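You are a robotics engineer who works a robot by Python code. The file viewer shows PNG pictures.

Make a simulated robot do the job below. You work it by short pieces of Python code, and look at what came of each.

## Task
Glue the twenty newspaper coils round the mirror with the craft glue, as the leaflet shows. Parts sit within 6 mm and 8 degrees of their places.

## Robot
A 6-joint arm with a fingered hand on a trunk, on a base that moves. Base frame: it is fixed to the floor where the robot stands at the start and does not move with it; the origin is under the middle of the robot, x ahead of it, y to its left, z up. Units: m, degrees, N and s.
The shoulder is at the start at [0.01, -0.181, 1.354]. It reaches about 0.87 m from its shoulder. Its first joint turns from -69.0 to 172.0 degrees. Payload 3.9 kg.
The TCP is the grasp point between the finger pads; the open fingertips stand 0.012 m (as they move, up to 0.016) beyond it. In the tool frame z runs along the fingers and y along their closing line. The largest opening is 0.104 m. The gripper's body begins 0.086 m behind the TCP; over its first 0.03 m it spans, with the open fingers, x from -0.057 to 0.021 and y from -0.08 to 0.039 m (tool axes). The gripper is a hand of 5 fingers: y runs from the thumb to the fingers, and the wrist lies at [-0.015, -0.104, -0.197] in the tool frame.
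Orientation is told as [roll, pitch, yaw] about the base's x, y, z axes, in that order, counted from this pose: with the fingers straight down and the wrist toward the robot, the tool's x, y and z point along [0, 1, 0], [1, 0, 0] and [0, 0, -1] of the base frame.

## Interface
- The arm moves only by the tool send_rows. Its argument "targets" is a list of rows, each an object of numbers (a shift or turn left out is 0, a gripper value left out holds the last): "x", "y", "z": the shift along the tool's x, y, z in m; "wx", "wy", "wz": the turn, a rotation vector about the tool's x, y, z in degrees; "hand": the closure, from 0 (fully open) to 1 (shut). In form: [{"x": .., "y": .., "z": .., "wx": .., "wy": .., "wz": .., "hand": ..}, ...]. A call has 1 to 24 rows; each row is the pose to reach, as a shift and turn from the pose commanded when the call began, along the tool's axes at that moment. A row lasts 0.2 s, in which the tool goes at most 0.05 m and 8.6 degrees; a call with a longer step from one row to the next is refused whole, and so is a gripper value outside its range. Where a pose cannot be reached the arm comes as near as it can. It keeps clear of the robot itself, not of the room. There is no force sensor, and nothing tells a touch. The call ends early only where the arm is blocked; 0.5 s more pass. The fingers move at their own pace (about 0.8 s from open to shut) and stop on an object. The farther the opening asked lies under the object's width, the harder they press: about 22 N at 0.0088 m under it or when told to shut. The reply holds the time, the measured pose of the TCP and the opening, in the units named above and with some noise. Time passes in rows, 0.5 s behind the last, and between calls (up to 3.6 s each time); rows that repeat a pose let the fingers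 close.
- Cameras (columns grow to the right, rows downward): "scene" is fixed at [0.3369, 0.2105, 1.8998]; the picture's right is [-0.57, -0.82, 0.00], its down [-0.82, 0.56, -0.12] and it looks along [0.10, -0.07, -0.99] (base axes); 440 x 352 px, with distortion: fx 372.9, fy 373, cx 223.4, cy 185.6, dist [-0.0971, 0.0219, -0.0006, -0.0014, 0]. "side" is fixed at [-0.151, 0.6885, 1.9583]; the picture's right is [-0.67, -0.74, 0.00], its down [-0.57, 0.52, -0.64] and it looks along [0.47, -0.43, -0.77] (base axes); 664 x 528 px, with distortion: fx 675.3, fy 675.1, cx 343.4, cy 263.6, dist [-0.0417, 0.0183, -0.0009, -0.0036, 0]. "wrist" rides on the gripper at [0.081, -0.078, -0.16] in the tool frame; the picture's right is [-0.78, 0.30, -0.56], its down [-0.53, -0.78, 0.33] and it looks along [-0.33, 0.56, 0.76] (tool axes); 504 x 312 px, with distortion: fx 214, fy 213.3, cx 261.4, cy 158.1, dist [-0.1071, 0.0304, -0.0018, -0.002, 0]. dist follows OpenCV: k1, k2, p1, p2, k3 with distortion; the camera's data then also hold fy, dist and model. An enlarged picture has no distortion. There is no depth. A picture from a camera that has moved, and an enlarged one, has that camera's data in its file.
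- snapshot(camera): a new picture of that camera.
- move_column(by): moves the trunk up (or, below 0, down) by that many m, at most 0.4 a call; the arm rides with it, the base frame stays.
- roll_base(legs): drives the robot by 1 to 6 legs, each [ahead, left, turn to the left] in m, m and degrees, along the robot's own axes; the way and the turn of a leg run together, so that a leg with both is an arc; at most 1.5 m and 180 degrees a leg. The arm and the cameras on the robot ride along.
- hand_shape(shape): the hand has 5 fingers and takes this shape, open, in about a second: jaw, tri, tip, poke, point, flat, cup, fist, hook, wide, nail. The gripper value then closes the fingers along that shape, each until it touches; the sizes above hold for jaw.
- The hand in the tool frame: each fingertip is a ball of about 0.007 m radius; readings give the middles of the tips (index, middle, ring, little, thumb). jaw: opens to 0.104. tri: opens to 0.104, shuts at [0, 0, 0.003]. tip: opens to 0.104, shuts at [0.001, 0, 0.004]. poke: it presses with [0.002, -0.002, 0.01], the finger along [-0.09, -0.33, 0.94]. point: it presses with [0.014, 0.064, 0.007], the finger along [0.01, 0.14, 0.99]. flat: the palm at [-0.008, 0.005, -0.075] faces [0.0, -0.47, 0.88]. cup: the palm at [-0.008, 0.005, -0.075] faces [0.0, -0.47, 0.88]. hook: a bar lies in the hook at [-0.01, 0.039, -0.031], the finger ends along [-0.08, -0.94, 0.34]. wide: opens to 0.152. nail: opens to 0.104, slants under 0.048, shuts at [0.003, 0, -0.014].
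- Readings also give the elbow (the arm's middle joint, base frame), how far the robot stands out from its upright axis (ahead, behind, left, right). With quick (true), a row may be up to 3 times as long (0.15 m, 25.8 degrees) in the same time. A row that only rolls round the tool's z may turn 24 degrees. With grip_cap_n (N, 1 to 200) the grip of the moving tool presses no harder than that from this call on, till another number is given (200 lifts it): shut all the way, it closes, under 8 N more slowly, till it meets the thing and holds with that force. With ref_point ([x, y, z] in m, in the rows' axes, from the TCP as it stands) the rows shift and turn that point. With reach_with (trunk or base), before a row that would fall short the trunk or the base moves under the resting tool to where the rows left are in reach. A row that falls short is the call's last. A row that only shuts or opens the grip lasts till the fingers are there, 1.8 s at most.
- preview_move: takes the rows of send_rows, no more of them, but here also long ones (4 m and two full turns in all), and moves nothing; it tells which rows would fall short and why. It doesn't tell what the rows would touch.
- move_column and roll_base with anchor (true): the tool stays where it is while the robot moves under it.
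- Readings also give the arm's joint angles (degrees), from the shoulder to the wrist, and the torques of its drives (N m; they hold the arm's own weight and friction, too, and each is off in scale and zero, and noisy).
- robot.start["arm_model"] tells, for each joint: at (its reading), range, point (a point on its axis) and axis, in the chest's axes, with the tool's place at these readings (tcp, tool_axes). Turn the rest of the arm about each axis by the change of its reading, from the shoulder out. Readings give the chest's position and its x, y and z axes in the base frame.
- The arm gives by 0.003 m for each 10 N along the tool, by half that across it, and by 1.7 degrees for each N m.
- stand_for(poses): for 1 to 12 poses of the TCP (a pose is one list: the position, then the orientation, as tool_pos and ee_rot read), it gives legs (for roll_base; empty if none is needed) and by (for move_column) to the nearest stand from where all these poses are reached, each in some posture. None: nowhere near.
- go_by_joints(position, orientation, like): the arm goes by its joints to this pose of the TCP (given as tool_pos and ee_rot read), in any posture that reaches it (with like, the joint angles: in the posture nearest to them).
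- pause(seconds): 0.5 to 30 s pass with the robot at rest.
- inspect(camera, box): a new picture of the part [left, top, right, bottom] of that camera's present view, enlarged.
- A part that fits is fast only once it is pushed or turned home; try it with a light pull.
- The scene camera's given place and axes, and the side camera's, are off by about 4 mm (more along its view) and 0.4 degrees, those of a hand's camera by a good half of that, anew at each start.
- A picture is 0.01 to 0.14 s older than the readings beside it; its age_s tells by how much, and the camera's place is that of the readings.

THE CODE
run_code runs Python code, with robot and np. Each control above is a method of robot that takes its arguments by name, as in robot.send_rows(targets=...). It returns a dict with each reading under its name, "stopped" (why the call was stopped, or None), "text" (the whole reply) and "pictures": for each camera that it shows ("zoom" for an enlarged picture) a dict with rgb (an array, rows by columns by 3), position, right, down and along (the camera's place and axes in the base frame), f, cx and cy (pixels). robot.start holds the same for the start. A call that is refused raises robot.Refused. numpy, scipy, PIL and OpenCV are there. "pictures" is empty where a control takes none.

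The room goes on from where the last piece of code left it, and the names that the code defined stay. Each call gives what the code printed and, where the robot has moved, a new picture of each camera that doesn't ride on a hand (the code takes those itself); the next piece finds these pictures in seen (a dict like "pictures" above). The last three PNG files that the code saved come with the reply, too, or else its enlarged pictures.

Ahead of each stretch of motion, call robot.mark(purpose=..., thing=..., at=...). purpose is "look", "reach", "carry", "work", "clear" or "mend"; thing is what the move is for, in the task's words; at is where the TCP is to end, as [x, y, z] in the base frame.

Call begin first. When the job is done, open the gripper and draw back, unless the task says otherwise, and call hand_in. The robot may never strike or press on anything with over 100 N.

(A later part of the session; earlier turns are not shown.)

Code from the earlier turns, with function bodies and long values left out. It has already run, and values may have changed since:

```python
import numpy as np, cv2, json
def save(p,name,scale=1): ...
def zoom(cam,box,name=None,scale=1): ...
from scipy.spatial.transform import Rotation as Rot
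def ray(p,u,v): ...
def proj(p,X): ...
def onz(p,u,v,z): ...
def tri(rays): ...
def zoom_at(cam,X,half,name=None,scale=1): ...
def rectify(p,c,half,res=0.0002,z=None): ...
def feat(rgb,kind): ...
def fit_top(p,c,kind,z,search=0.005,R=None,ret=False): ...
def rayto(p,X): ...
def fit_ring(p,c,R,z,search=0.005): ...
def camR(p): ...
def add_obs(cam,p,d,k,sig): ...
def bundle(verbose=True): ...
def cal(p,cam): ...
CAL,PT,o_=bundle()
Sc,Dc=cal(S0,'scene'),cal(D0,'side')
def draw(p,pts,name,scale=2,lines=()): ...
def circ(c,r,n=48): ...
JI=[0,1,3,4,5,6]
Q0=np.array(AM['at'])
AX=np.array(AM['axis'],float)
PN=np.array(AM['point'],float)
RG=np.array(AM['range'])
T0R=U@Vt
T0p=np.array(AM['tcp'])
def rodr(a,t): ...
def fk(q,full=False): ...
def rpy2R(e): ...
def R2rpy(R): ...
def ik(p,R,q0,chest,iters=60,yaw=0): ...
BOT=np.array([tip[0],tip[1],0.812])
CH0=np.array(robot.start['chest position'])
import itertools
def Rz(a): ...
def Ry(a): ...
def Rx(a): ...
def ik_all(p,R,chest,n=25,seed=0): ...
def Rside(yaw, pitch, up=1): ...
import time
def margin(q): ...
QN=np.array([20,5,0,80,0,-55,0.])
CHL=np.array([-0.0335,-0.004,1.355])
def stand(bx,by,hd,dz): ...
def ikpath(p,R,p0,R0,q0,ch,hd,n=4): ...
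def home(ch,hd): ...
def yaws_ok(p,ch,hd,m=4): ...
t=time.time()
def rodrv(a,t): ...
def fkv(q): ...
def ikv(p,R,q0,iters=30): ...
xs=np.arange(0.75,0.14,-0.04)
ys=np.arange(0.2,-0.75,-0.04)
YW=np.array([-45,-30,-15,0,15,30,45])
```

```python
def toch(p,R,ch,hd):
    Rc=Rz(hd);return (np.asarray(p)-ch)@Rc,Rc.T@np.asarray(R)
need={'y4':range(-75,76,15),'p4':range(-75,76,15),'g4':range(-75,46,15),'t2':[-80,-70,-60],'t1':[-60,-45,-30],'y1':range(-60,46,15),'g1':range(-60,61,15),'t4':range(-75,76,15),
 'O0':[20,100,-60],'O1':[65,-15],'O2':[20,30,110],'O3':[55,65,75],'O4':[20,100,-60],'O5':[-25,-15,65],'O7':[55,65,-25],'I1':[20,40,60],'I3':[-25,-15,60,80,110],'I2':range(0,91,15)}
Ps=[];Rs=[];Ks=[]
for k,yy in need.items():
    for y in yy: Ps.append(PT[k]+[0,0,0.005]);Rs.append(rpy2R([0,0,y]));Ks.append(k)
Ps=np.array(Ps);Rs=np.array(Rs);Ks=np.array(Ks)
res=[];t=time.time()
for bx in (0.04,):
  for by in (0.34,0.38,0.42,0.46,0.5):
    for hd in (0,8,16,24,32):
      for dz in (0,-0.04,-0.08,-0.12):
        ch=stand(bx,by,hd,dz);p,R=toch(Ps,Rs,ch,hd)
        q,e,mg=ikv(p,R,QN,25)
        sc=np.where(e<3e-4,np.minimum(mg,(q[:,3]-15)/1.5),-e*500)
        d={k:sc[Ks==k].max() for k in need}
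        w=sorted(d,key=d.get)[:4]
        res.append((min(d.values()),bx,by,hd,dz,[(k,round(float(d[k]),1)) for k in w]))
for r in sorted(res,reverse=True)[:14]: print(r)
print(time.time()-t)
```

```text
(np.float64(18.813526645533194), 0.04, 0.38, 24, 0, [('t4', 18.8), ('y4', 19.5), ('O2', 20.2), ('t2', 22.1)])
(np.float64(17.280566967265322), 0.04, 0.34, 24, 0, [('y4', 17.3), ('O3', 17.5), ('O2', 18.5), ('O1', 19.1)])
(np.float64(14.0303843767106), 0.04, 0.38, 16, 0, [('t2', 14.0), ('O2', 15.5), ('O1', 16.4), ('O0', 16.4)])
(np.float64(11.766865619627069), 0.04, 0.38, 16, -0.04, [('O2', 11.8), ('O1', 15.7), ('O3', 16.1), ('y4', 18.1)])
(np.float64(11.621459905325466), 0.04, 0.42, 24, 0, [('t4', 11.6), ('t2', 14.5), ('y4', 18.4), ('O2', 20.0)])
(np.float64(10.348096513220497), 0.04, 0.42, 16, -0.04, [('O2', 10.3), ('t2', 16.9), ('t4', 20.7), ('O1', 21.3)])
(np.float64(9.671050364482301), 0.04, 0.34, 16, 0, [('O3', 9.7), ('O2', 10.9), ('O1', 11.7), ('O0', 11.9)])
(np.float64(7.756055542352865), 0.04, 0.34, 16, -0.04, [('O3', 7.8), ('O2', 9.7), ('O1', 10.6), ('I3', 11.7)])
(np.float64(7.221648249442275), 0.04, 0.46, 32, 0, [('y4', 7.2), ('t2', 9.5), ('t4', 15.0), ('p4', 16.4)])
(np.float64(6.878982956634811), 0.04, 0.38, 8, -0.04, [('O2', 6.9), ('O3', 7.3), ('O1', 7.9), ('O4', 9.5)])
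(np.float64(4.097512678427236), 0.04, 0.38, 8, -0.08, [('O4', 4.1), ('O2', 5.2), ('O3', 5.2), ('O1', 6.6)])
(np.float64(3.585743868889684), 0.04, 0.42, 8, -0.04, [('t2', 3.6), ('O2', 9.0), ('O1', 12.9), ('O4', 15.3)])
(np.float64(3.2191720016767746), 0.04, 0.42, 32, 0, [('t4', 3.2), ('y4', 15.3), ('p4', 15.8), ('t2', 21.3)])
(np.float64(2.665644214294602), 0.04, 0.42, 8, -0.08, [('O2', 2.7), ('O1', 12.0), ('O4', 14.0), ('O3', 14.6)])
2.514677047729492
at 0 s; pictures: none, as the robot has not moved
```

```python
def unit(v): v=np.array(v,float);return v/np.linalg.norm(v)
def R_from_down(d,yaw):
    d=unit(d);f=unit(np.array([0,0,1.])-d*d[2]);up=-d;l=np.cross(up,f)
    return Rz(yaw)@np.array([f,l,up])
def sols(p,R,ch,hd,n=60,seed=0):
    rng=np.random.default_rng(seed)
    q0=np.c_[rng.uniform(-40,60,n),rng.uniform(0,60,n),np.zeros(n),rng.uniform(40,130,n),rng.uniform(-160,160,n),rng.uniform(-100,100,n),rng.uniform(-170,170,n)]
    pp,RR=toch(p,R,ch,hd)
    q,e,mg=ikv(np.tile(pp,(n,1)),np.tile(RR,(n,1,1)),q0,50);out=[]
    for qq,ee in zip(q,e):
        if ee<1e-4 and not any(np.abs(qq-o).max()<2 for o in out): out.append(qq)
    return out
def qs(l): return ' | '.join(' '.join('%d'%round(v) for v in q[JI]) for q in l)
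hd=20
for dz in (0,-0.1):
    ch=stand(0.03,0.37,hd,dz);print('=== dz',dz)
    for up,th,h in ((1,20,0.055),(-1,30,0.037)):
        for yaw in (-45,-30,-15,0,15):
            print('grasp',up,yaw,qs(sols(BOT+[0,0,h],Rside(yaw,th,up),ch,hd)))
    th=np.radians(20);n=np.array([np.cos(th),0,-np.sin(th)]);tipT=n*0.07
    d=unit([0.93,0.33,0.18])
    for k in ('I0','I2','I4','I6'):
        for yaw in (-30,0,30,60):
            R=R_from_down(d,yaw);print('A',k,yaw,qs(sols(PT[k]+[0,0,0.004]-R@tipT,R,ch,hd)))
    th=np.radians(30);n=np.array([-np.cos(th),0,-np.sin(th)]);tipT=n*0.088
    d=unit([-1,0,0.08])
    for k in ('I0','I2','I4','I6'):
        for yaw in (0,30,60,90):
            R=R_from_down(d,yaw);print('B',k,yaw,qs(sols(PT[k]+[0,0,0.004]-R@tipT,R,ch,hd)))
```

```text
=== dz 0
grasp 1 -45 34 20 31 121 80 8 | 45 19 9 115 74 18
grasp 1 -30 18 17 34 -67 -66 -161 | 15 24 59 127 74 -3
grasp 1 -15 7 21 47 -68 -54 -163 | 5 29 70 131 62 -6
grasp 1 0 -3 35 75 134 48 -5 | -1 27 52 -74 -39 -157
grasp 1 15 -6 35 51 -94 -25 -135 | -8 40 74 131 32 0
grasp -1 -45 -6 44 59 -129 -4 109
grasp -1 -30 -7 37 59 -15 13 -18 | -10 42 75 69 -3 -95
grasp -1 -15 -1 40 42 -31 38 -9 | -4 51 59 138 -29 -165
grasp -1 0 
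grasp -1 15 
A I0 -30 1 5 89 153 23 115 | 2 -4 70 -84 -14 -15
A I0 0 -1 9 72 -88 19 -9 | -2 2 93 40 -27 -140
A I0 30 6 17 61 -80 52 -22
A I0 60 20 21 62 90 -85 166 | 24 20 33 -89 86 -40
A I2 -30 -6 -11 95 138 22 114 | -5 -16 74 -104 -16 -6
A I2 0 -8 -3 80 -104 16 -4 | -8 -14 98 29 -27 -146
A I2 30 -2 8 74 -92 47 -16 | -4 3 98 64 -52 -167
A I2 60 10 13 57 -93 78 -28
A I4 -30 -23 -6 110 143 20 114 | -22 -11 90 -107 -12 1
A I4 0 -24 1 93 -88 16 -17 | -25 -8 113 39 -27 -150
A I4 30 -19 15 87 -82 45 -21 | -21 14 112 75 -46 -169
A I4 60 -7 21 74 -84 77 -28
A I6 -30 -15 13 104 154 24 123 | -15 1 86 -80 -12 -14
A I6 0 -17 15 86 -72 17 -18 | -19 11 107 47 -22 -139
A I6 30 -11 25 75 -68 50 -26
A I6 60 1 33 81 104 -80 167 | 4 28 55 -78 85 -36
B I0 0 15 -12 62 76 63 10 | 18 -8 34 -112 -68 -144
B I0 30 1 -5 81 78 28 7 | 4 1 57 -129 -36 -134
B I0 60 1 0 67 -9 18 96
B I0 90 7 20 68 121 -41 -19 | 10 12 45 -48 50 135
B I2 0 14 -17 35 -118 -76 -144
B I2 30 -4 -20 82 56 31 15 | -2 -10 61 -136 -41 -138
B I2 60 -6 -13 75 -12 17 86
B I2 90 -3 9 85 105 -34 -12 | 0 2 61 -55 42 135
B I4 0 -8 -16 63 -120 -68 -147
B I4 30 -21 -19 97 50 27 22 | -19 -6 78 -136 -38 -134
B I4 60 -22 -8 87 -15 21 94
B I4 90 -18 19 95 124 -32 -22 | -16 8 75 -48 43 133
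B I6 0 -2 -5 61 -109 -63 -149 | -5 -9 87 80 57 5
B I6 30 -15 0 97 82 27 8 | -13 7 74 -125 -35 -133
B I6 60 -15 6 82 -5 20 98
B I6 90 -9 30 80 138 -40 -27 | -7 18 62 -40 50 135
=== dz -0.1
grasp 1 -45 20 26 71 130 96 -14
grasp 1 -30 9 32 84 138 87 -17
grasp 1 -15 -2 40 92 147 75 -16
grasp 1 0 -11 49 95 153 61 -12
grasp 1 15 -19 58 94 153 45 -4 | -17 43 78 -54 -33 -169
grasp -1 -45 -16 46 84 -29 -18 14
grasp -1 -30 -21 69 81 -162 -1 165
grasp -1 -15 -19 55 70 -19 23 -1 | -20 71 78 163 -17 -165
grasp -1 0 -8 54 52 -33 50 2 | -11 67 67 148 -41 -163
grasp -1 15 17 51 20 -54 80 -7 | 10 60 47 130 -70 -166
A I0 -30 1 -13 95 -37 -28 -74
A I0 0 -2 20 94 -126 27 44 | -2 2 110 26 -41 -124
A I0 30 4 24 81 -87 52 1 | 1 23 106 73 -54 -151
A I0 60 18 25 60 -85 87 -18
A I2 -30 -7 -14 112 153 34 94
A I2 0 -8 4 105 -145 31 48 | -9 -21 115 16 -43 -138
A I2 30 -3 13 94 -104 50 9 | -5 2 116 53 -61 -149
A I2 60 8 17 78 -93 80 -9 | 6 16 103 82 -82 -166
A I4 -30 -24 -6 127 159 33 97
A I4 0 -25 17 118 -143 24 58 | -26 -15 131 25 -43 -140
A I4 30 -22 25 107 -90 41 4 | -24 18 130 63 -49 -147
A I4 60 -10 29 94 -80 74 -11 | -12 34 118 97 -68 -168
A I6 -30 -15 -10 113 -27 -29 -80
A I6 0 -20 35 106 -118 15 50 | -21 14 123 30 -33 -116
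A I6 30 -16 37 95 -69 43 -7 | -19 44 119 91 -35 -154
A I6 60 -2 37 77 -71 81 -19
B I0 0 8 -15 90 85 58 -14 | 10 -11 65 -105 -62 -168
B I0 30 -3 0 104 116 30 -31 | -1 -2 80 -106 -28 -166
B I0 60 -5 1 99 21 -8 68 | -4 2 87 -37 5 127
B I0 90 0 24 96 99 -32 13 | 2 17 72 -59 40 158
B I2 0 
B I2 30 -10 -22 107 92 23 -27 | -8 -16 84 -123 -30 -162
B I2 60 -12 -17 107 27 -12 44 | -11 -14 92 -48 6 121
B I2 90 -8 7 108 74 -34 22 | -6 6 84 -73 34 162
B I4 0 
B I4 30 -28 -19 122 95 18 -24 | -25 -12 100 -124 -27 -155
B I4 60 -29 -10 122 42 -10 37 | -27 -9 106 -42 10 121 | -28 15 120 150 7 -50 | -27 15 108 -151 -6 -108
B I4 90 -25 23 120 94 -23 14 | -23 14 97 -59 33 154
B I6 0 -10 -11 110 91 55 -18 | -8 -9 85 -102 -58 -171
B I6 30 -20 9 118 118 33 -24 | -18 5 95 -101 -29 -163
B I6 60 -21 9 109 10 -1 86 | -21 9 105 -5 2 101 | -23 31 115 135 10 -18 | -21 31 99 -140 -10 -102
B I6 90 -17 43 103 139 -24 -13 | -16 27 86 -43 37 150
at 0 s; pictures: none, as the robot has not moved
```

```python
def row_of(p,R,p0,R0,hand=None):
    s=R0.T@(np.array(p)-p0);w=np.degrees(Rot.from_matrix(R0.T@R).as_rotvec())
    d=dict(x=float(s[0]),y=float(s[1]),z=float(s[2]),wx=float(w[0]),wy=float(w[1]),wz=float(w[2]))
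    if hand is not None: d['hand']=float(hand)
    return d
p0=np.array(robot.start['tool_pos']);R0=rpy2R(robot.start['ee_rot'])
def virt(p,R,b=(0.03,0.37),hd=20): return Rz(-hd)@(np.array(p)-[b[0],b[1],0]),Rz(-hd)@R
for k,y in [('y4',0),('t4',0),('t4',40),('g1',0),('g1',40),('t2',-70),('t1',-45),('O2',25),('O3',65),('O4',20),('O1',65),('I4',20)]:
    rows=[row_of(*virt(PT[k]+[0,0,h],rpy2R([0,0,y])),p0,R0) for h in (0.08,0.0)]
    r=robot.preview_move(targets=rows)
    print(k,y,qs(sols(PT[k],rpy2R([0,0,y]),stand(0.03,0.37,20,0),20)),'::',r['text'][:300].replace('\n',' / '))
```

```text
y4 0  :: would fall short: row 1, 2 (row 1: the arm can't take that pose from this posture; short by 0.248 m and 16.0 degrees; no clear posture reaches the last pose from here; it does with the base 0.0 m ahead and 0.1 to the left; it does with the tool turned by [14.0, -5.0, 0.0] degrees about the base axes
t4 0 -65 72 87 -67 -14 156 :: would fall short: row 1, 2 (row 1: the arm can't take that pose from this posture; short by 0.2 m and 15.0 degrees; no clear posture reaches the last pose from here; it does with the base 0.0 m ahead and 0.1 to the left; it does with the tool turned by [5.0, 14.0, 0.0] degrees about the base axes; w
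t4 40 -58 65 83 -5 19 54 :: would fall short: row 1, 2 (row 1: the arm can't take that pose from this posture; short by 0.216 m and 16.0 degrees; another posture of the arm reaches the last pose; with reach_with the robot looks for a place from which the rows are in reach) / fingertips at the last pose, as now bent (base frame):
g1 0 -29 15 114 -6 -51 34 :: every row is in reach / fingertips at the last pose, as now bent (base frame): [[0.343, -0.337, 0.823], [0.338, -0.353, 0.822], [0.333, -0.369, 0.826], [0.326, -0.383, 0.845], [0.231, -0.303, 0.824]]
g1 40 -30 49 96 -114 29 151 | -31 34 115 35 -43 -9 :: every row is in reach / fingertips at the last pose, as now bent (base frame): [[0.339, -0.297, 0.823], [0.346, -0.313, 0.822], [0.352, -0.329, 0.826], [0.355, -0.344, 0.845], [0.231, -0.343, 0.824]]
t2 -70 30 32 29 -10 -53 80 :: every row is in reach / fingertips at the last pose, as now bent (base frame): [[0.407, -0.719, 0.824], [0.39, -0.72, 0.823], [0.373, -0.72, 0.827], [0.358, -0.718, 0.846], [0.401, -0.602, 0.824]]
t1 -45 19 16 60 -19 -63 68 :: every row is in reach / fingertips at the last pose, as now bent (base frame): [[0.518, -0.509, 0.823], [0.503, -0.517, 0.822], [0.488, -0.524, 0.826], [0.473, -0.528, 0.845], [0.463, -0.405, 0.824]]
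O2 25 -3 -21 93 -16 -54 -8 :: would fall short: row 1, 2 (row 1: the arm would meet the robot's body; short by 0.187 m and 4.0 degrees; no clear posture reaches the last pose from here; it does with the base -0.071 m ahead and 0.071 to the left; it does with the tool turned by [15.0, 1.0, 0.0] degrees about the base axes; with r
O3 65 -8 15 95 -137 61 128 | -9 -5 108 22 -73 -49 :: would fall short: row 1, 2 (row 1: the arm would meet the robot's body; short by 0.073 m and 20.0 degrees; another posture of the arm reaches the last pose; with reach_with the robot looks for a place from which the rows are in reach) / fingertips at the last pose, as now bent (base frame): [[0.392, -
O4 20 -21 -6 113 -4 -55 -3 :: would fall short: row 1, 2 (row 1: the arm would meet the robot's body; short by 0.045 m and 0.0 degrees; another posture of the arm reaches the last pose; with reach_with the robot looks for a place from which the rows are in reach) / fingertips at the last pose, as now bent (base frame): [[0.382, -0
O1 65 18 10 64 -139 60 120 | 17 -3 78 24 -68 -48 :: would fall short: row 1, 2 (row 1: the arm would meet the robot's body; short by 0.124 m and 21.0 degrees; another posture of the arm reaches the last pose; with reach_with the robot looks for a place from which the rows are in reach) / fingertips at the last pose, as now bent (base frame): [[0.541, -
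I4 20 -14 -12 107 -9 -55 -4 :: would fall short: row 1, 2 (row 1: the arm would meet the robot's body; short by 0.086 m and 0.0 degrees; the last pose is in reach with the trunk moved by -0.15 m; with reach_with the robot looks for a place from which the rows are in reach) / fingertips at the last pose, as now bent (base frame): [[
at 0 s; pictures: scene, side
```

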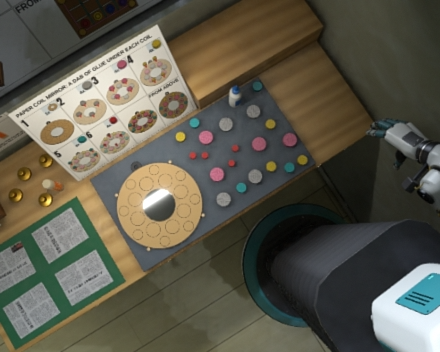

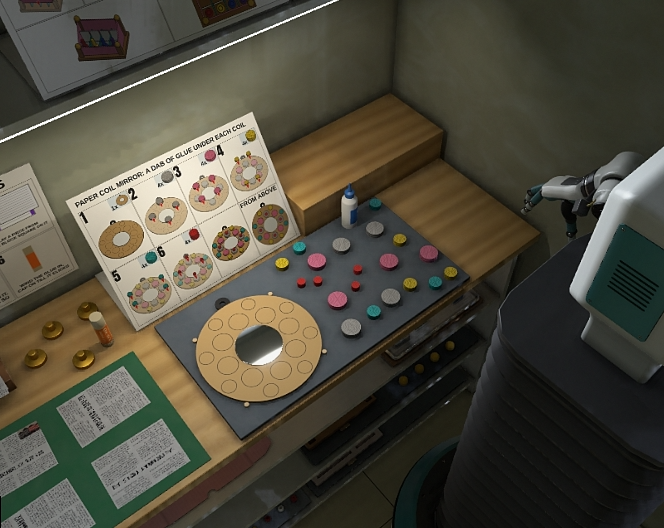

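```python
import re
def first_short(poses,p0,R0):
    r=robot.preview_move(targets=[row_of(p,R,p0,R0) for p,R in poses])
    t=r['text']
    if t.startswith('every row'): return None,t
    m=re.search(r'row (\d+)',t);return int(m.group(1))-1,t
t=time.time()
BND=[]
for dz in (0,-0.1):
  for yaw in (0,45):
    for x in (0.36,0.46,0.56,0.64):
        ys=np.arange(-0.33,0.12,0.02)
        poses=[(np.array([x,y,0.83-dz]),rpy2R([0,0,yaw])) for y in ys]
        i,tx=first_short(poses,p0,R0)
        if i is None: print(dz,yaw,x,'all');continue
        q,e=ikpath(poses[i][0],poses[i][1],*home(CH0,0),QN,CH0,0)
        el=fk(q,True)[2]
        print(dz,yaw,x,'y=%.2f'%ys[i],qs([q]),round(e,4),'elbow',el[2].round(3),el[4].round(3),re.search(r'\(row \d+: ([^;]*)',tx).group(1))
print(time.time()-t)
print(robot.preview_move(targets=[dict(x=0)]).keys())
```

```text
0 0 0.36 y=-0.23 -15 0 110 0 -58 0 0.0 elbow [-0.016 -0.179 -0.326] [ 0.288 -0.241 -0.328] the arm would meet the robot's body
0 0 0.46 y=-0.21 2 -3 93 -3 -59 0 0.0 elbow [ 0.084 -0.16  -0.328] [ 0.388 -0.221 -0.328] the arm would meet the robot's body
0 0 0.56 y=-0.13 21 -12 67 -15 -51 6 0.0 elbow [ 0.183 -0.11  -0.291] [ 0.488 -0.141 -0.328] the arm would meet the robot's body
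0 0 0.64 y=0.01 56 -19 2 -52 -23 57 0.0778 elbow [ 0.317 -0.069 -0.149] [ 0.579 -0.004 -0.292] joint 3 at its end (1 is at the shoulder)
0 45 0.36 y=-0.15 -9 -1 110 26 -75 -46 0.0 elbow [ 0.021 -0.174 -0.33 ] [ 0.329 -0.23  -0.328] the arm would meet the robot's body
0 45 0.46 y=-0.09 9 -10 90 17 -72 -47 0.0 elbow [ 0.121 -0.121 -0.316] [ 0.429 -0.17  -0.328] the arm would meet the robot's body
0 45 0.56 y=-0.03 29 -14 59 13 -60 -45 0.0 elbow [ 0.224 -0.099 -0.264] [ 0.529 -0.11  -0.328] the arm would meet the robot's body
0 45 0.64 y=-0.33 51 15 25 44 -62 -72 0.0618 elbow [ 0.31  -0.263 -0.175] [ 0.569 -0.385 -0.305] the arm is stretched
-0.1 0 0.36 y=-0.23 -12 0 127 0 -78 0 0.0 elbow [ 0.001 -0.18  -0.328] [ 0.288 -0.241 -0.228] the arm would meet the robot's body
-0.1 0 0.46 y=-0.19 5 -9 109 -7 -77 -3 0.0 elbow [ 0.102 -0.129 -0.322] [ 0.388 -0.201 -0.228] the arm would meet the robot's body
-0.1 0 0.56 y=-0.15 22 -12 85 -12 -70 1 0.0 elbow [ 0.189 -0.111 -0.288] [ 0.488 -0.161 -0.228] the arm would meet the robot's body
-0.1 0 0.64 y=-0.07 38 -17 55 -21 -58 12 0.0 elbow [ 0.26  -0.079 -0.229] [ 0.568 -0.081 -0.228] the arm would meet the robot's body
-0.1 45 0.36 y=-0.15 -5 -1 126 24 -92 -38 0.0 elbow [ 0.04  -0.171 -0.331] [ 0.329 -0.23  -0.228] the arm would meet the robot's body
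-0.1 45 0.46 y=-0.09 12 -13 105 13 -89 -42 0.0 elbow [ 0.135 -0.104 -0.308] [ 0.429 -0.17  -0.228] the arm would meet the robot's body
-0.1 45 0.56 y=-0.05 29 -14 78 11 -79 -41 0.0 elbow [ 0.222 -0.097 -0.266] [ 0.529 -0.13  -0.228] the arm would meet the robot's body
-0.1 45 0.64 y=-0.33 61 17 22 42 -68 -69 0.0258 elbow [ 0.332 -0.273 -0.128] [ 0.601 -0.405 -0.225] the arm is stretched
5.818587303161621
dict_keys(['stopped', 'text', 'every row is in reach', 'fingertips at the last pose, as now bent (base frame)', 'pictures'])
at 0 s; pictures: scene, side
```

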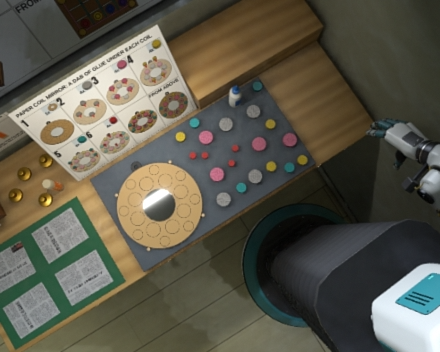

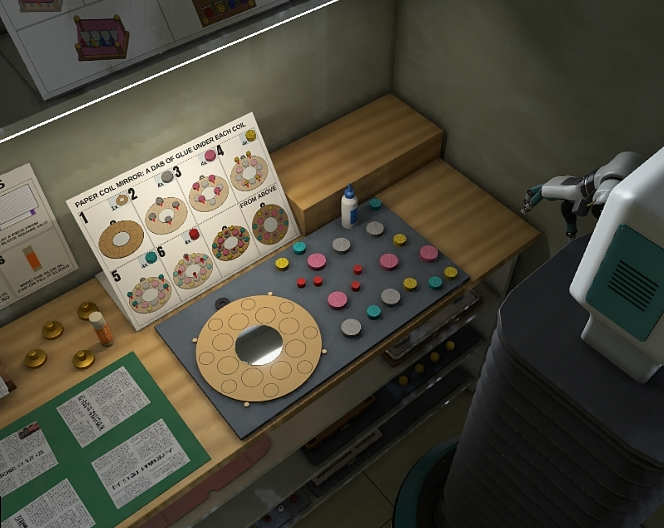

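```python
def q2min(q1): return np.interp(q1,[-66,0,5,10,20,30,40,60],[2,2,-4,-7,-9,-11,-13,-16])
def score(q,e,mg):
    s=np.minimum.reduce([mg,(q[:,3]-15)/1.5,(q[:,1]-q2min(q[:,0]))*2,(-q[:,5]-15)])
    return np.where(e<3e-4,s,-20-e*500)
YS=np.arange(-90,111,10)
keys=list(PT)
def allowed(k):
    if k=='t2': return [y for y in YS if -90<=y<=-60]
    if k=='t1': return [y for y in YS if -90<=y<=-30 or y>=80]
    if k[0] in 'gpytr' or k in('I0','I2','I4','I6'): return list(YS)
    rad=-2.4+45*int(k[1])+(22.5 if k[0]=='O' else 0)
    dd=lambda y,a:abs((y-a+90)%180-90)
    if k[0]=='I': return [y for y in YS if dd(y,rad)<=36]
    return [y for y in YS if dd(y,rad)<=5 or dd(y,rad+90)<=15]
Ps=[];Rs=[];Ks=[];Ys=[]
for k in keys:
    for y in allowed(k): Ps.append(PT[k]+[0,0,0.0]);Rs.append(rpy2R([0,0,y]));Ks.append(k);Ys.append(y)
Ps=np.array(Ps);Rs=np.array(Rs);Ks=np.array(Ks);Ys=np.array(Ys)
def eval_stand(bx,by,hd,dz):
    ch=stand(bx,by,hd,dz);p,R=toch(Ps,Rs,ch,hd)
    q,e,mg=ikv(p,R,QN,22);sc=score(q,e,mg)
    return {k:(sc[Ks==k].max(),Ys[Ks==k][sc[Ks==k].argmax()]) for k in keys},sc
res=[];t=time.time()
for bx in (-0.02,0.04):
  for by in (0.38,0.42,0.46,0.5,0.54,0.58):
    for hd in (0,8,16,24,32):
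      for dz in (0,-0.06):
        d,_=eval_stand(bx,by,hd,dz)
        w=sorted(d,key=lambda k:d[k][0])
        res.append((sum(d[k][0]<3 for k in d),bx,by,hd,dz,[(k,int(d[k][0]),int(d[k][1])) for k in w if d[k][0]<6]))
for r in sorted(res)[:16]: print(r)
print(time.time()-t)
```

```text
(np.int64(0), -0.02, 0.38, 24, -0.06, [])
(np.int64(0), 0.04, 0.38, 24, 0, [('O3', 3, 80)])
(np.int64(0), 0.04, 0.38, 32, 0, [])
(np.int64(0), 0.04, 0.42, 16, -0.06, [('O3', 3, 80)])
(np.int64(0), 0.04, 0.42, 24, -0.06, [])
(np.int64(0), 0.04, 0.42, 24, 0, [])
(np.int64(0), 0.04, 0.42, 32, 0, [])
(np.int64(0), 0.04, 0.46, 16, -0.06, [])
(np.int64(0), 0.04, 0.46, 24, -0.06, [])
(np.int64(1), -0.02, 0.38, 16, -0.06, [('t2', -24, -60), ('O3', 5, 80)])
(np.int64(1), -0.02, 0.38, 16, 0, [('t2', -48, -60), ('O3', 5, 80)])
(np.int64(1), -0.02, 0.38, 24, 0, [('t2', -37, -60)])
(np.int64(1), -0.02, 0.38, 32, -0.06, [('t4', -25, 110)])
(np.int64(1), -0.02, 0.38, 32, 0, [('t2', -35, -70)])
(np.int64(1), -0.02, 0.42, 8, -0.06, [('t2', -51, -60), ('O3', 5, 80)])
(np.int64(1), -0.02, 0.42, 16, -0.06, [('t2', -39, -60)])
10.077669858932495
at 0 s; pictures: none, as the robot has not moved
```

```python
YA=np.arange(-90,121,10)
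def table(st,ks,hs=(0,0.06)):
    ch=stand(*st);hd=st[2]
    print('     ',' '.join('%4d'%y for y in YA))
    for k in ks:
        s=np.full(len(YA),99.)
        for h in hs:
            p,R=toch(np.tile(PT[k]+[0,0,h],(len(YA),1)),np.array([rpy2R([0,0,y]) for y in YA]),ch,hd)
            s=np.minimum(s,score(*ikv(p,R,QN,30)))
        print('%-5s'%k,' '.join(('%3d'%v+('*' if y in allowed(k) else ' ')) if v>0 else '   .' for v,y in zip(s,YA)))
ST=(0.035,0.43,24,-0.03)
table(ST,keys)
th=np.radians(20);nT=np.array([np.cos(th),0,-np.sin(th)]);tipT=nT*0.07;dT=unit([0.93,0.33,0.18])
ch=stand(*ST);hd=ST[2]
for yaw in (-45,-30,-15,0): print('grasp',yaw,qs(sols(BOT+[0,0,0.055],Rside(yaw,20,1),ch,hd)))
for k in ('I0','I2','I4','I6','O1','O2','O3','O5'):
    for yaw in (15,30,45):
        R=R_from_down(dT,yaw);print('A',k,yaw,qs([q for q in sols(PT[k]+[0,0,0.004]-R@tipT,R,ch,hd) if q[5]>0 and q[4]<0]),end='   ')
    print()
```

```text
-90  -80  -70  -60  -50  -40  -30  -20  -10    0   10   20   30   40   50   60   70   80   90  100  110  120
I0      5*  10*  12*  11*  11*  11*  11*  11*  12*  15*  19*  25*  32*  38*  40*  42*  38*  33*  26*  20*  13*   7 
I1      2     .    .    .    .    .    .    .    .    .   1*   7*  15*  23*  32*  37*  34*  30   24   18   12    6 
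I2       .    .    .    .    .    .    .    .    .    .    .    .    .   3*  10*  16*  24*  28*  23*  17*  11*   5 
I3       .    .    .    .    .    .    .    .    .    .    .    .    .   3   11   19   22   24   26   20*  13*   6 
I4       .    .    .    .    .    .    .    .    .    .    .   4*  14*  14*  14*  15*  17*  19*  22*  25*  23*  14 
I5       .    .    .    .    .    .    .   0    7   15   16*  16*  16*  16*  18*  19*  21*  24   27   30   28   20 
I6      0*   6*   2*   1*   3*   7*  11*  17*  24*  24*  23*  23*  23*  24*  26*  28*  31*  35*  38*  33*  24*  15 
I7      3    8*  13*  16*  14*  10*  10*  15*  21   28   32   32   32   33   35   38   42   40   32   24*  16*   8 
O0      8   11*   9*   8*   7    8    9   12   15   18   22   28*  34   37   39   39   35   30   24   19*  13*   8 
O1       .    .    .    .    .    .    .    .    .    .    .    .   3   11   20   27   31*  27   22   17   12    6 
O2       .    .    .    .    .    .    .    .    .    .    .    .    .    .    .   1    7   11   20   15    9*   3 
O3       .    .    .    .    .    .    .    .    .    .    .    .    .    .   8   13*  15*  16*  19   21   16    9 
O4       .    .    .    .    .    .    .    .    .    .   9   10*  10   11   11   12   14   16   18   21*  24*  23 
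O5       .   1    2    3    6   10   15*  20*  19*  18   18   18   19   19   13   11   16*  27   31   35   32   22 
O6      2    7   12*  17   16   19   24   30   31   30   29*  30*  31*  32   33   37   41   45   37   28   19*  11 
O7      7   12   16   21   24   25   26   27*  28   31   35   41   41   42   45   45*  40*  34*  27   20   13    7 
g1       .   2*   9*  15*  17*  15*  14*  13*    .    .    .    .    .    .    .    .    .    .    .    .    .  32 
g2     13*    .    .    .    .    .    .    .    .    .    .    .    .    .    .    .    .    .    .    .    .    .
g3     15*  20*  26*  32*  40*  44*  37*  29*  19*   9*   2*    .   8*  20*  30*  24*  15*    .    .    .    .    .
g4     24*  31*  37*  39*  37*  26*    .    .    .    .    .    .  19*  17*    .    .    .    .    .    .    .    .
p1       .   4*  10*  17*  24*  24*  23*  23*    .    .    .    .    .    .    .    .    .  16*  33*  42*  32*  22 
p2     10*  14*  19*  25*  31*  38*  43*  39*  33*  27*  21*  16*  16*  20*  29*  36*  32*  26*  19*   4*    .    .
p3     23*    .    .    .    .    .    .    .    .    .    .    .    .    .    .    .    .  21*  25*  21*  17*  12 
p4       .    .    .    .    .    .    .    .    .    .    .    .    .    .    .    .   5*   7*    .    .    .    .
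r1      4*   9*  14*  19*  24*  30*  36*  36*  35*  35*  31*  27*  23*  22*  26*  34*  43*  40*  34*  24*  15*   8 
r2      4*   8*  14*  19*  26*  32*  34*  33*  33*  30*  20*  10*   2*   0*   9*  22*  35*  41*  36*  27*  19*  10 
r3      8*  14*  22*  30*  31*    .    .    .    .    .    .    .    .    .    .    .  21*  35*  32*  28*  20*  13 
r4      3*   9*  16*  24*  26*  21*    .    .    .    .    .    .    .    .    .    .    .    .  31*  39*  29*  21 
t1     17*  21*  25*  29*  34*  38*  40*  39   34   31   29   29   32   33   28   21     .    .    .    .    .    .
t2       .   2*  12*  17*  20   21   21   18   17    4     .    .    .    .    .    .    .    .    .    .    .    .
t3      0*   6*  14*  17*  15*    .    .    .    .    .    .    .    .    .    .    .    .    .    .    .    .    .
t4       .    .    .    .    .    .    .    .    .    .    .    .    .    .    .    .    .    .    .    .    .    .
y1     13*  17*  21*  25*  30*  35*  40*  44*  40*  36*  34*  33*  34*  37*  37*  33*  27*  20*    .    .    .    .
y2     31*  23*    .    .    .    .    .    .    .    .    .    .    .    .  15*   8*    .    .    .    .    .    .
y3       .    .    .    .    .    .    .    .    .    .    .    .    .    .    .    .    .    .    .    .    .    .
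y4       .    .    .    .    .    .    .    .    .    .    .    .    .    .    .    .    .    .    .    .   8*  16 
grasp -45 23 24 29 -54 -75 -161 | 19 32 52 136 84 0
grasp -30 7 27 48 -53 -67 -166 | 5 37 68 142 76 -3
grasp -15 -4 32 57 -54 -55 -165 | -6 43 75 145 64 -2
grasp 0 -12 38 58 -61 -40 -155 | -14 49 78 145 50 3
A I0 15 -8 26 78 -69 32 -14   A I0 30 -4 29 70 -67 50 -20   A I0 45 3 31 60 -70 69 -27   
A I2 15 -15 16 90 -89 27 -4   A I2 30 -11 20 85 -81 43 -12   A I2 45 -6 23 78 -79 60 -19   
A I4 15 -33 22 100 -66 23 -23   A I4 30 -30 28 96 -63 37 -25   A I4 45 -25 33 89 -64 54 -28   
A I6 15 -28 34 90 -45 27 -32   A I6 30 -24 39 82 -48 45 -32   A I6 45 -17 40 73 -54 64 -34   
A O1 15 -6 14 82 -92 29 -2   A O1 30 -3 18 77 -84 45 -11   A O1 45 3 21 69 -82 62 -18   
A O2 15 -19 10 94 -95 27 -2   A O2 30 -16 16 91 -87 41 -10   A O2 45 -11 20 85 -83 57 -16   
A O3 15 -32 14 102 -79 23 -16   A O3 30 -30 21 98 -74 37 -20   A O3 45 -25 26 93 -73 52 -23   
A O5 15 -37 37 96 -31 25 -45   A O5 30 -34 42 88 -38 42 -41   A O5 45 -27 44 79 -46 61 -39
at 0 s; pictures: none, as the robot has not moved
```

```python
YS=np.arange(-70,91,10)
Ps=[];Rs=[];Ks=[];Ys=[]
for k in keys:
    al=allowed(k)
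    if k[0] in 'gpytr' and k not in('t1','t2'): al=[y for y in al if -50<=y<=70]
    for y in al: Ps.append(PT[k]);Rs.append(rpy2R([0,0,y]));Ks.append(k);Ys.append(y)
Ps=np.array(Ps);Rs=np.array(Rs);Ks=np.array(Ks);Ys=np.array(Ys)
def eval_stand(bx,by,hd,dz):
    ch=stand(bx,by,hd,dz);sc=np.full(len(Ps),99.)
    for h in (0,0.05):
        p,R=toch(Ps+[0,0,h],Rs,ch,hd);sc=np.minimum(sc,score(*ikv(p,R,QN,20)))
    return {k:(sc[Ks==k].max(),Ys[Ks==k][sc[Ks==k].argmax()]) for k in keys},sc
res=[];t=time.time();EV={}
for bx in (-0.10,-0.06,-0.02,0.03):
  for by in (0.30,0.35,0.40,0.45,0.5,0.55):
    for hd in (-8,0,8,16,24,32):
      for dz in (0,-0.06):
        d,_=eval_stand(bx,by,hd,dz);EV[(bx,by,hd,dz)]=d
        w=sorted(d,key=lambda k:d[k][0])
        res.append((int(sum(d[k][0]<4 for k in d)),bx,by,hd,dz,[(k,int(d[k][0])) for k in w if d[k][0]<6]))
for r in sorted(res)[:25]: print(r)
print(time.time()-t)
```

```text
(3, -0.1, 0.35, 32, 0, [('t2', -63), ('t1', -22), ('t4', -21), ('I3', 5)])
(3, -0.1, 0.4, 24, -0.06, [('t2', -73), ('I3', -1), ('t1', 2)])
(3, -0.06, 0.4, 24, 0, [('t2', -68), ('I3', -9), ('O2', 2)])
(3, -0.06, 0.45, 16, -0.06, [('t2', -73), ('I3', -15), ('O2', 1)])
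(3, -0.02, 0.45, 16, -0.06, [('t2', -50), ('I3', -25), ('O2', -11)])
(3, -0.02, 0.45, 16, 0, [('t2', -69), ('I3', -21), ('O2', -11)])
(3, -0.02, 0.5, 8, -0.06, [('t2', -76), ('I3', -28), ('O2', -6)])
(3, -0.02, 0.5, 16, -0.06, [('t2', -67), ('I3', -14), ('O2', 1)])
(3, 0.03, 0.45, 16, 0, [('t2', -41), ('I3', -34), ('O2', -29)])
(3, 0.03, 0.5, 0, -0.06, [('I3', -63), ('t2', -57), ('O2', -37), ('I7', 4), ('O0', 4), ('O4', 4)])
(3, 0.03, 0.5, 8, -0.06, [('t2', -49), ('I3', -39), ('O2', -28)])
(3, 0.03, 0.5, 8, 0, [('t2', -68), ('I3', -34), ('O2', -26)])
(3, 0.03, 0.55, 8, -0.06, [('t2', -69), ('I3', -29), ('O2', -6)])
(4, -0.1, 0.3, 32, -0.06, [('y4', -78), ('t4', -59), ('t2', -36), ('I3', -1), ('O2', 5)])
(4, -0.1, 0.3, 32, 0, [('t2', -57), ('y4', -26), ('t1', -20), ('I3', 0), ('O4', 4)])
(4, -0.1, 0.35, 32, -0.06, [('t4', -80), ('y4', -77), ('y3', -52), ('t2', -50), ('I3', 4)])
(4, -0.1, 0.4, 32, 0, [('t2', -80), ('y4', -44), ('t1', -29), ('p4', -20)])
(4, -0.1, 0.45, 24, -0.06, [('t2', -89), ('t1', -26), ('g4', -21), ('p4', -20)])
(4, -0.1, 0.5, 24, -0.06, [('t2', -105), ('y4', -52), ('g4', -45), ('t1', -34)])
(4, -0.06, 0.3, 24, 0, [('t2', -41), ('O4', -20), ('I3', -19), ('O2', -17)])
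(4, -0.06, 0.35, 16, -0.06, [('t2', -38), ('I3', -38), ('O2', -25), ('O4', -20)])
(4, -0.06, 0.35, 24, 0, [('t2', -54), ('I3', -15), ('O2', -7), ('O4', -1)])
(4, -0.06, 0.35, 32, 0, [('y4', -54), ('t4', -48), ('t2', -45), ('I3', -3), ('O2', 4)])
(4, -0.06, 0.4, 16, -0.06, [('t2', -58), ('I3', -24), ('O2', -13), ('O4', 1)])
(4, -0.06, 0.45, 24, -0.06, [('t2', -65), ('t4', -50), ('g2', -38), ('I3', -1)])
35.94645595550537
at 0 s; pictures: none, as the robot has not moved
```

```python
YS=np.arange(-90,111,10)
for ST in [(-0.05,0.43,22,-0.02),(-0.03,0.47,18,-0.03)]:
    table(ST,keys,(0,0.05))
    ch=stand(*ST);hd=ST[2]
    for yaw in (-45,-30,-15,0): print('grasp',yaw,qs(sols(BOT+[0,0,0.055],Rside(yaw,20,1),ch,hd)))
```

```text
*  25*  25*  25*  25*  26*  29*  36*  39*  39*  41*  44*  45*  41*  35*  27*  20*  14*   8 
I7     13   19*  24*  27*  28*  29*  30*  32*  35   37   39   39   40   41   38   35   31   25   17     .    .    .
O0       .    .    .   3*  12   17   21   23   25   27   29   31*  31   29   26   21   12     .    .    .    .    .
O1       .    .   4    2    1    0    0*   2*   4*   7   11   16   21   27   29   31   31*  27   20    9     .    .
O2       .    .    .    .    .    .    .    .    .    .    .    .   3*  10   18   25   29   28   23   18   13*   9 
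O3       .    .    .    .    .    .    .    .    .    .    .    .   0    8   15   21*  25*  30*  25   19   13    6 
O4      2     .    .    .    .    .    .    .   2    9   17   25*  26   26   27   29   32   35   34   27*  19*  11 
O5      7   12   17   19   14   14   18*  23*  30*  35   34   34   35   37   39   42   46*  41   33   24   16    9 
O6     15   19   23*  28   32   34   36   38   41   39   38*  37*  38*  41   40   36   32   26   19     .    .    .
O7       .    .   9   16   21   25   28   30*  32   34   34   34   33   31   27   21*  11*    .    .    .    .    .
g1      3*   9*  14*  20*  26*  31*  29*  28*  28*  28*  28*  21*  14*  10*  10*  17*  28*  40*  43*  34*  25*  16 
g2     10*  16*  23*  31*  35*  30*  22*    .    .    .    .    .    .    .    .  17*  31*  37*  33*  28*  20*  13 
g3       .   6*  14*  19*  23*  25*  27*  28*  27*  26*  25*  20*   6*    .    .    .    .    .    .    .    .    .
g4       .    .   5*  12*  16*  19*  20*  20*  18*  13*    .    .    .    .    .    .    .    .    .    .    .    .
p1     10*  14*  19*  24*  30*  36*  42*  41*  37*  32*  29*  26*  25*  27*  32*  40*  39*  35*  30*  21*  13*   7 
p2      0*  12*  18*  23*  26*  29*  31*  33*  32*  30*  30*  30*  26*  20*    .    .    .    .    .    .    .    .
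p3     21*  27*  33*  40*  42*  38*  30*  23*  14*   7*   3*   6*  16*  28*  22*  10*    .    .    .    .    .    .
p4     30*  37*  39*  33*  22*    .    .    .    .    .    .    .    .  13*    .    .    .    .    .    .    .    .
r1     15*  21*  25*  29*  33*  35*  37*  39*  38*  35*  34*  34*  36*  34*  30*  24*  15*    .    .    .    .    .
r2     18*  22*  26*  30*  35*  39*  41*  41*  37*  33*  32*  32*  34*  36*  32*  27*  19*    .    .    .    .    .
r3     19*  23*  28*  33*  39*  42*  39*  33*  28*  24*  21*  21*  24*  32*  29*  22*  10*    .    .    .    .    .
r4     13*  17*  22*  28*  34*  41*  43*  37*  31*  25*  20*  16*  17*  21*  30*  36*  31*  26*  19*   7*    .    .
t1       .    .    .    .   4*  11*  14*  16   17   16   13     .    .    .    .    .    .    .    .    .    .    .
t2       .    .    .    .    .    .    .    .    .    .    .    .    .    .    .    .    .    .    .    .    .    .
t3      6*  11*  17*  24*  31*  31*  30*  29*  23*  15*    .    .    .    .    .   8*  24*  38*  41*  33*  24*  16 
t4     28*  23*    .    .    .    .    .    .    .    .    .    .    .    .    .   2*  21*  22*  17*  11*    .    .
y1       .    .    .   6*  13*  18*  21*  23*  24*  25*  24*  21*  16*    .    .    .    .    .    .    .    .    .
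y2     17*  22*  26*  29*  31*  30*  24*  19*  15*  14*  18*  16*    .    .    .    .    .    .    .    .    .    .
y3     17*  24*  32*  32*  21*    .    .    .    .    .    .    .    .    .   0*  21*  30*  26*  22*  16*   7*    .
y4     19*    .    .    .    .    .    .    .    .    .    .    .    .    .    .  18*  10*    .    .    .    .    .
grasp -45 
grasp -30 
grasp -15 27 29 14 -81 -41 -148 | 22 34 44 129 48 -3
grasp 0 16 35 25 -91 -28 -139 | 12 39 51 133 34 -4
       -90  -80  -70  -60  -50  -40  -30  -20  -10    0   10   20   30   40   50   60   70   80   90  100  110  120
I0      7*  15*  20*  20*  20*  21*  23*  26*  29*  31*  34*  36*  39*  39*  36*  33*  28*  21*  10*    .    .    .
I1      9   10    8    6    6    7    8   11   14   18   23*  28*  31*  34*  36*  37*  33*  28   23   15     .    .
I2       .    .    .    .    .    .    .    .    .   2*   6*  12*  19*  26*  32*  34*  31*  26*  21*  16*  11*   6 
I3       .    .    .    .    .    .    .    .    .    .    .    .   6   13   21   31   31   27   21   15*   9*   3 
I4       .    .    .    .    .    .    .    .    .   2*   9*  17*  25*  28*  29*  31*  34*  33*  26*  19*  12*   5 
I5      7   11    8    3     .   1    5   11   17   24   30*  30*  30*  32*  34*  37*  40*  37   29   21   13    6 
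I6     10*  15*  20*  24*  24*  24*  23*  23*  27*  34*  39*  40*  40*  42*  46*  45*  39*  32*  24*  17*  10*   5 
I7     15   19*  24*  27*  27*  29*  31*  33*  36   38   41   41   43   43   40   37   32   27   20    7*    .    .
O0       .    .   7*  15*  17   17   19   21   24   27   29   31*  34   33   30   26   20    5     .    .    .    .
O1      4    1     .    .    .    .    .    .   1*   5   10   15   21   26   30   31   32*  28   24   20    7     .
O2       .    .    .    .    .    .    .    .    .    .    .    .    .   8   17   24   29   25   20   14    9*   4 
O3       .    .    .    .    .    .    .    .    .    .    .    .   5   13   21   27*  30*  29*  23   17   10    3 
O4       .    .    .    .    .    .    .   1    8   16   23   22*  23   24   25   27   30   34   34   25*  17*   8 
O5      7   12   17   16   13   17   23*  29*  33*  32   32   32   34   35   38   41   45*  39   30   21   13    6 
O6     14   19   23*  27   32   35   37   39   42   40   39*  39*  40*  43   41   37   33   28   21   10     .    .
O7       .  10   17   22   26   29   31   32*  34   37   37   37   36   33   30   24*  16*    .    .    .    .    .
g1      4*   9*  15*  21*  27*  29*  27*  26*  26*  27*  21*  11*   3*    .   0*  15*  29*  43*  40*  30*  21*  13 
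g2     12*  18*  26*  34*  33*  24*    .    .    .    .    .    .    .    .   3*  25*  37*  34*  30*  23*  15*   8 
g3       .   8*  15*  20*  24*  26*  27*  28*  28*  26*  23*  16*    .    .    .    .    .    .    .    .    .    .
g4       .    .   2*  10*  14*  17*  18*  17*  13*    .    .    .    .    .    .    .    .    .    .    .    .    .
p1     10*  15*  20*  25*  31*  37*  40*  39*  36*  31*  28*  25*  24*  27*  34*  42*  38*  34*  26*  17*  10*   4 
p2      7*  15*  21*  25*  28*  31*  33*  34*  33*  32*  32*  30*  25*  18*    .    .    .    .    .    .    .    .
p3     23*  29*  35*  40*  42*  36*  29*  21*  13*   7*   7*  14*  25*  24*  15*    .    .    .    .    .    .    .
p4     32*  35*  37*  36*  26*    .    .    .    .    .    .    .  13*    .    .    .    .    .    .    .    .    .
r1     19*  23*  27*  31*  35*  38*  39*  41*  39*  36*  35*  36*  38*  35*  30*  24*  14*    .    .    .    .    .
r2     18*  22*  26*  31*  35*  40*  42*  41*  37*  34*  33*  33*  36*  36*  32*  26*  18*    .    .    .    .    .
r3     20*  24*  29*  35*  41*  43*  38*  32*  27*  24*  22*  23*  28*  32*  26*  17*    .    .    .    .    .    .
r4     14*  18*  24*  30*  36*  44*  42*  35*  29*  24*  18*  16*  18*  25*  35*  34*  29*  23*  15*    .    .    .
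t1       .    .    .    .   9*  14*  17*  18   19   18   14     .    .    .    .    .    .    .    .    .    .    .
t2       .    .    .    .    .    .    .    .    .    .    .    .    .    .    .    .    .    .    .    .    .    .
t3      7*  13*  19*  26*  31*  30*  30*  22*    .    .    .    .    .    .    .  14*  29*  43*  38*  28*  20*  12 
t4     31*    .    .    .    .    .    .    .    .    .    .    .    .    .    .  19*  20*  14*    .    .    .    .
y1       .    .   4*  12*  18*  21*  24*  26*  27*  27*  26*  23*  17*    .    .    .    .    .    .    .    .    .
y2     15*  21*  25*  27*  29*  29*  23*  20*  19*  20*  18*    .    .    .    .    .    .    .    .    .    .    .
y3     20*  28*  37*  27*    .    .    .    .    .    .    .    .    .    .  15*  31*  26*  21*  14*    .    .    .
y4       .    .    .    .    .    .    .    .    .    .    .    .    .    .  17*    .    .    .    .    .    .    .
grasp -45 
grasp -30 
grasp -15 26 30 18 -81 -38 -150 | 21 35 46 131 45 -6
grasp 0 17 36 25 -96 -24 -136 | 13 40 51 134 30 -6
at 0 s; pictures: none, as the robot has not moved
```

```python
robot.mark(purpose='reach',thing='craft glue',at=[0.634,-0.035,0.87])
r=robot.hand_shape(shape='tri');print(r['text'])
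hs=zoom('scene',[355,105,440,200],'a.png',2);hd_=zoom('side',[505,150,625,250],'b.png',1.5)
r2=robot.snapshot(camera='wrist');print(r2['text']);save(r2['pictures']['wrist'],'c.png',2)
```

```text
time_s: 0.9
tool_pos: [0.2727, -0.263, 0.9388]
ee_rot: [0.1, 0.0, 0.0]
opening: 0.1022
shape: tri
fingertips: [[0.0079, 0.0573, 0.0032], [-0.0088, 0.059, 0.0039], [-0.0252, -0.0079, -0.0509], [-0.0371, -0.0093, -0.0548], [-0.0003, -0.0592, 0.0024]]
joint angles: [-32.7, 17.2, 0.0, 140.6, 6.2, -70.1, 14.0]
joint torques: [0.89, 2.94, 0.34, 8.42, -0.86, 0.64, -0.12]
elbow: [-0.1334, -0.2814, 1.0718]
trunk travel left (down, up): [-0.457, 0.0]
robot x, y, heading: [0.001, 0.0018, 0.2]
stands out: [0.348, 0.284, 0.284, 0.344]
chest position: [-0.0328, -0.0043, 1.3551]
chest axes: [[1.0, 0.0, 0.001], [0.0, 1.0, 0.0025], [-0.001, -0.0025, 1.0]]
taken
at 1 s; pictures: scene, side, a.png, b.png, c.png
```

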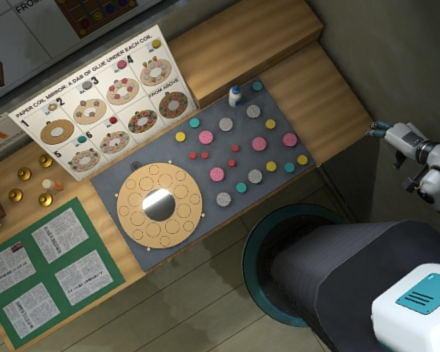

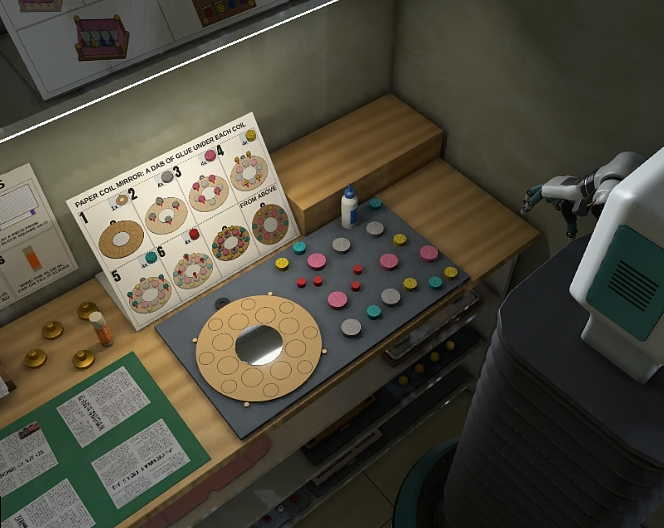

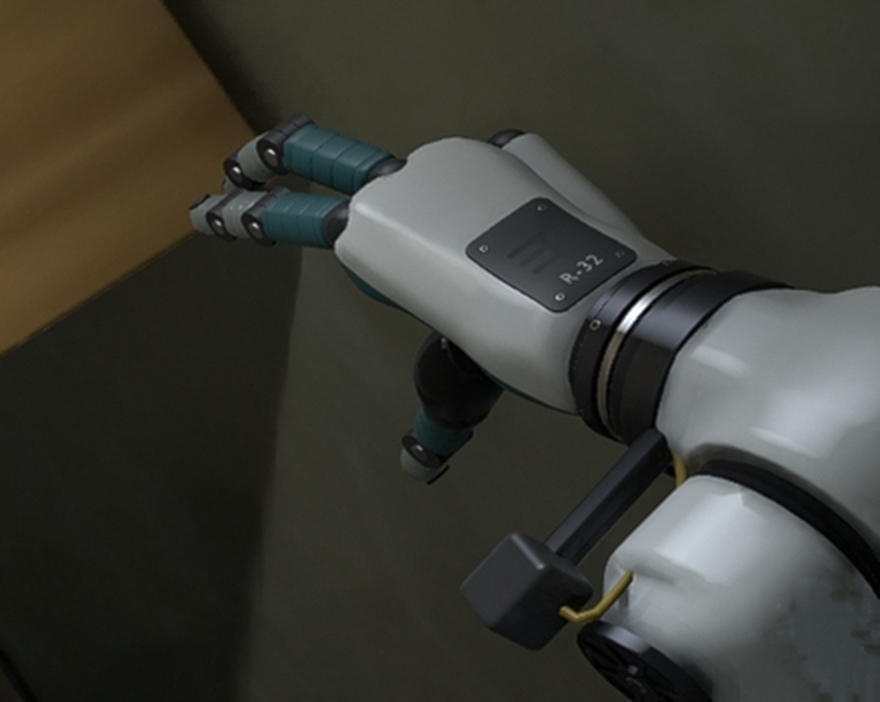

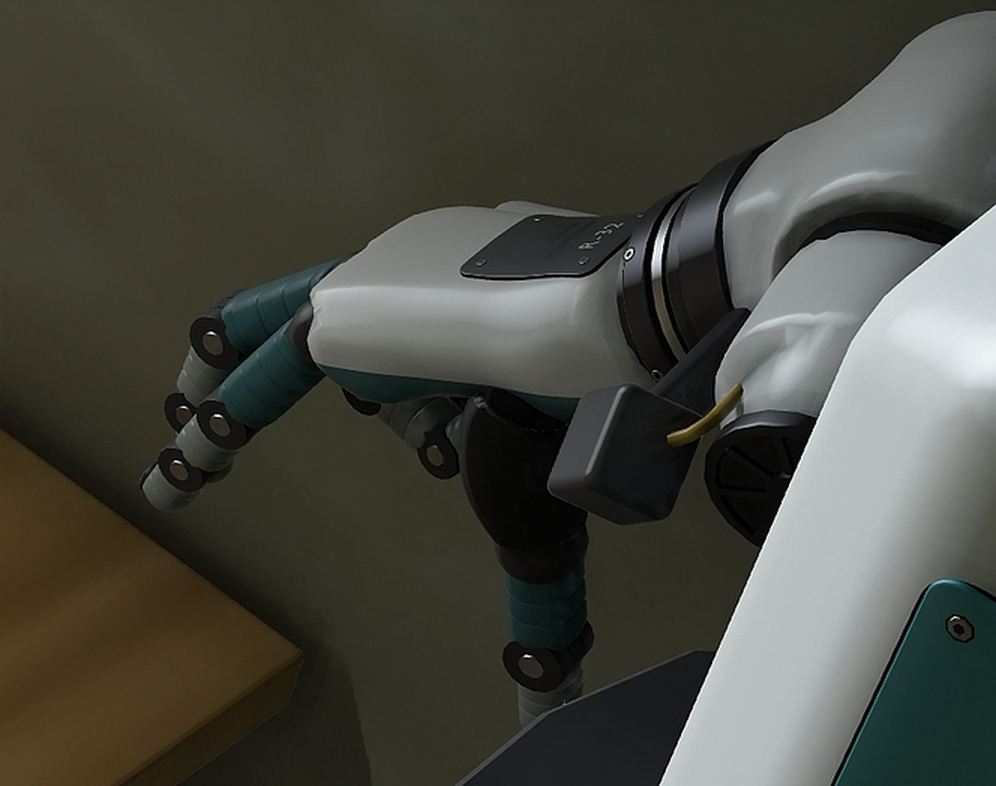

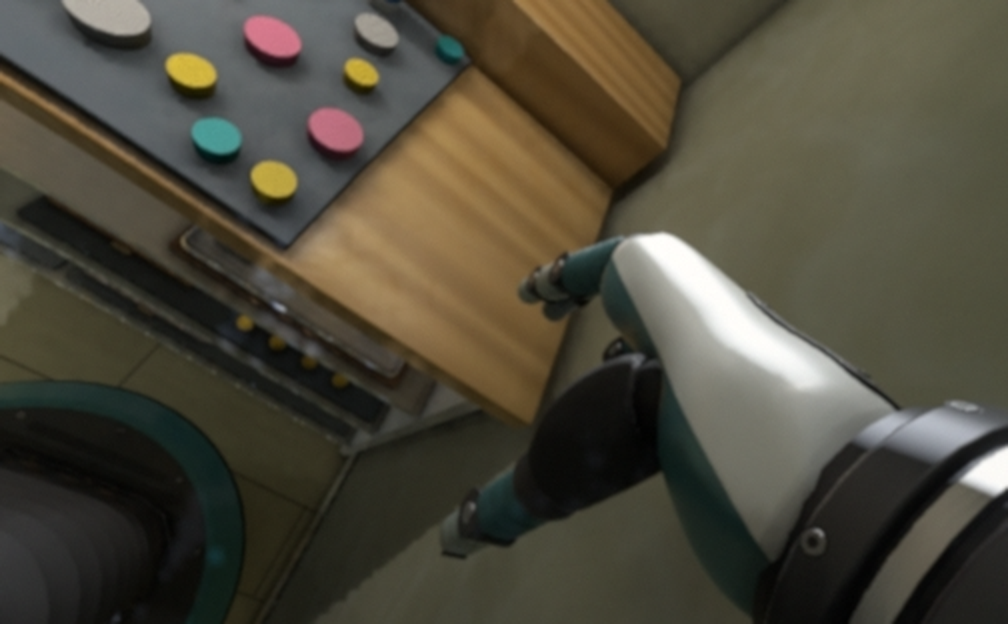

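```python
hs_,hdd=cal(hs,'scene'),cal(hd_,'side')
pT=np.array(r['tool_pos']);RT=rpy2R(r['ee_rot'])
for n,a,b in [('cam centre',(525,591),(622,455)),('wheel',(628,670),(752,478)),('idx dip',(222,229),(179,469)),('idx pip',(258,231),(220,425)),('mid dip',(235,169),(184,413)),('mid pip',(272,154),(213,342)),('screw',(483,248),(481,262)),('screw2',(560,297),(583,261)),('screw3',(595,326),(628,254))]:
    X,e=tri([ray(hs_,a[0]/2,a[1]/2),ray(hdd,b[0]/1.5,b[1]/1.5)]);print(n,(RT.T@(X-pT)).round(4),np.round(e[0],4))
Rc=np.array([[-0.78,0.30,-0.56],[-0.53,-0.78,0.33],[-0.33,0.56,0.76]]).T
def boxpts(c,h): return np.array([c+Rc@(np.array(s)*h) for s in itertools.product((-1,1),repeat=3)])
cc=np.array([0.081,-0.078,-0.16])-Rc[:,2]*0.014
B=boxpts(cc,np.array([0.015,0.015,0.013]))
im=draw(hs_,[(RT@B.T).T+pT,(RT@np.array(r['fingertips']).T).T+pT],'a.png');im=draw(hdd,[(RT@B.T).T+pT,(RT@np.array(r['fingertips']).T).T+pT],'b.png',1.5)
```

```text
cam centre [ 0.0872 -0.089  -0.1721] 0.0003
wheel [ 0.087  -0.1197 -0.1891] 0.0022
idx dip [ 0.0193  0.0483 -0.0158] 0.0006
idx pip [ 0.02    0.0406 -0.0385] 0.0004
mid dip [-0.0009  0.0628 -0.0121] 0.0003
mid pip [-0.      0.0599 -0.0415] 0.0
screw [ 0.0013 -0.0038 -0.1166] 0.0001
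screw2 [ 0.0014 -0.0286 -0.1347] 0.0001
screw3 [ 0.0061 -0.0405 -0.1484] 0.0001
at 1 s; pictures: a.png, b.png
```

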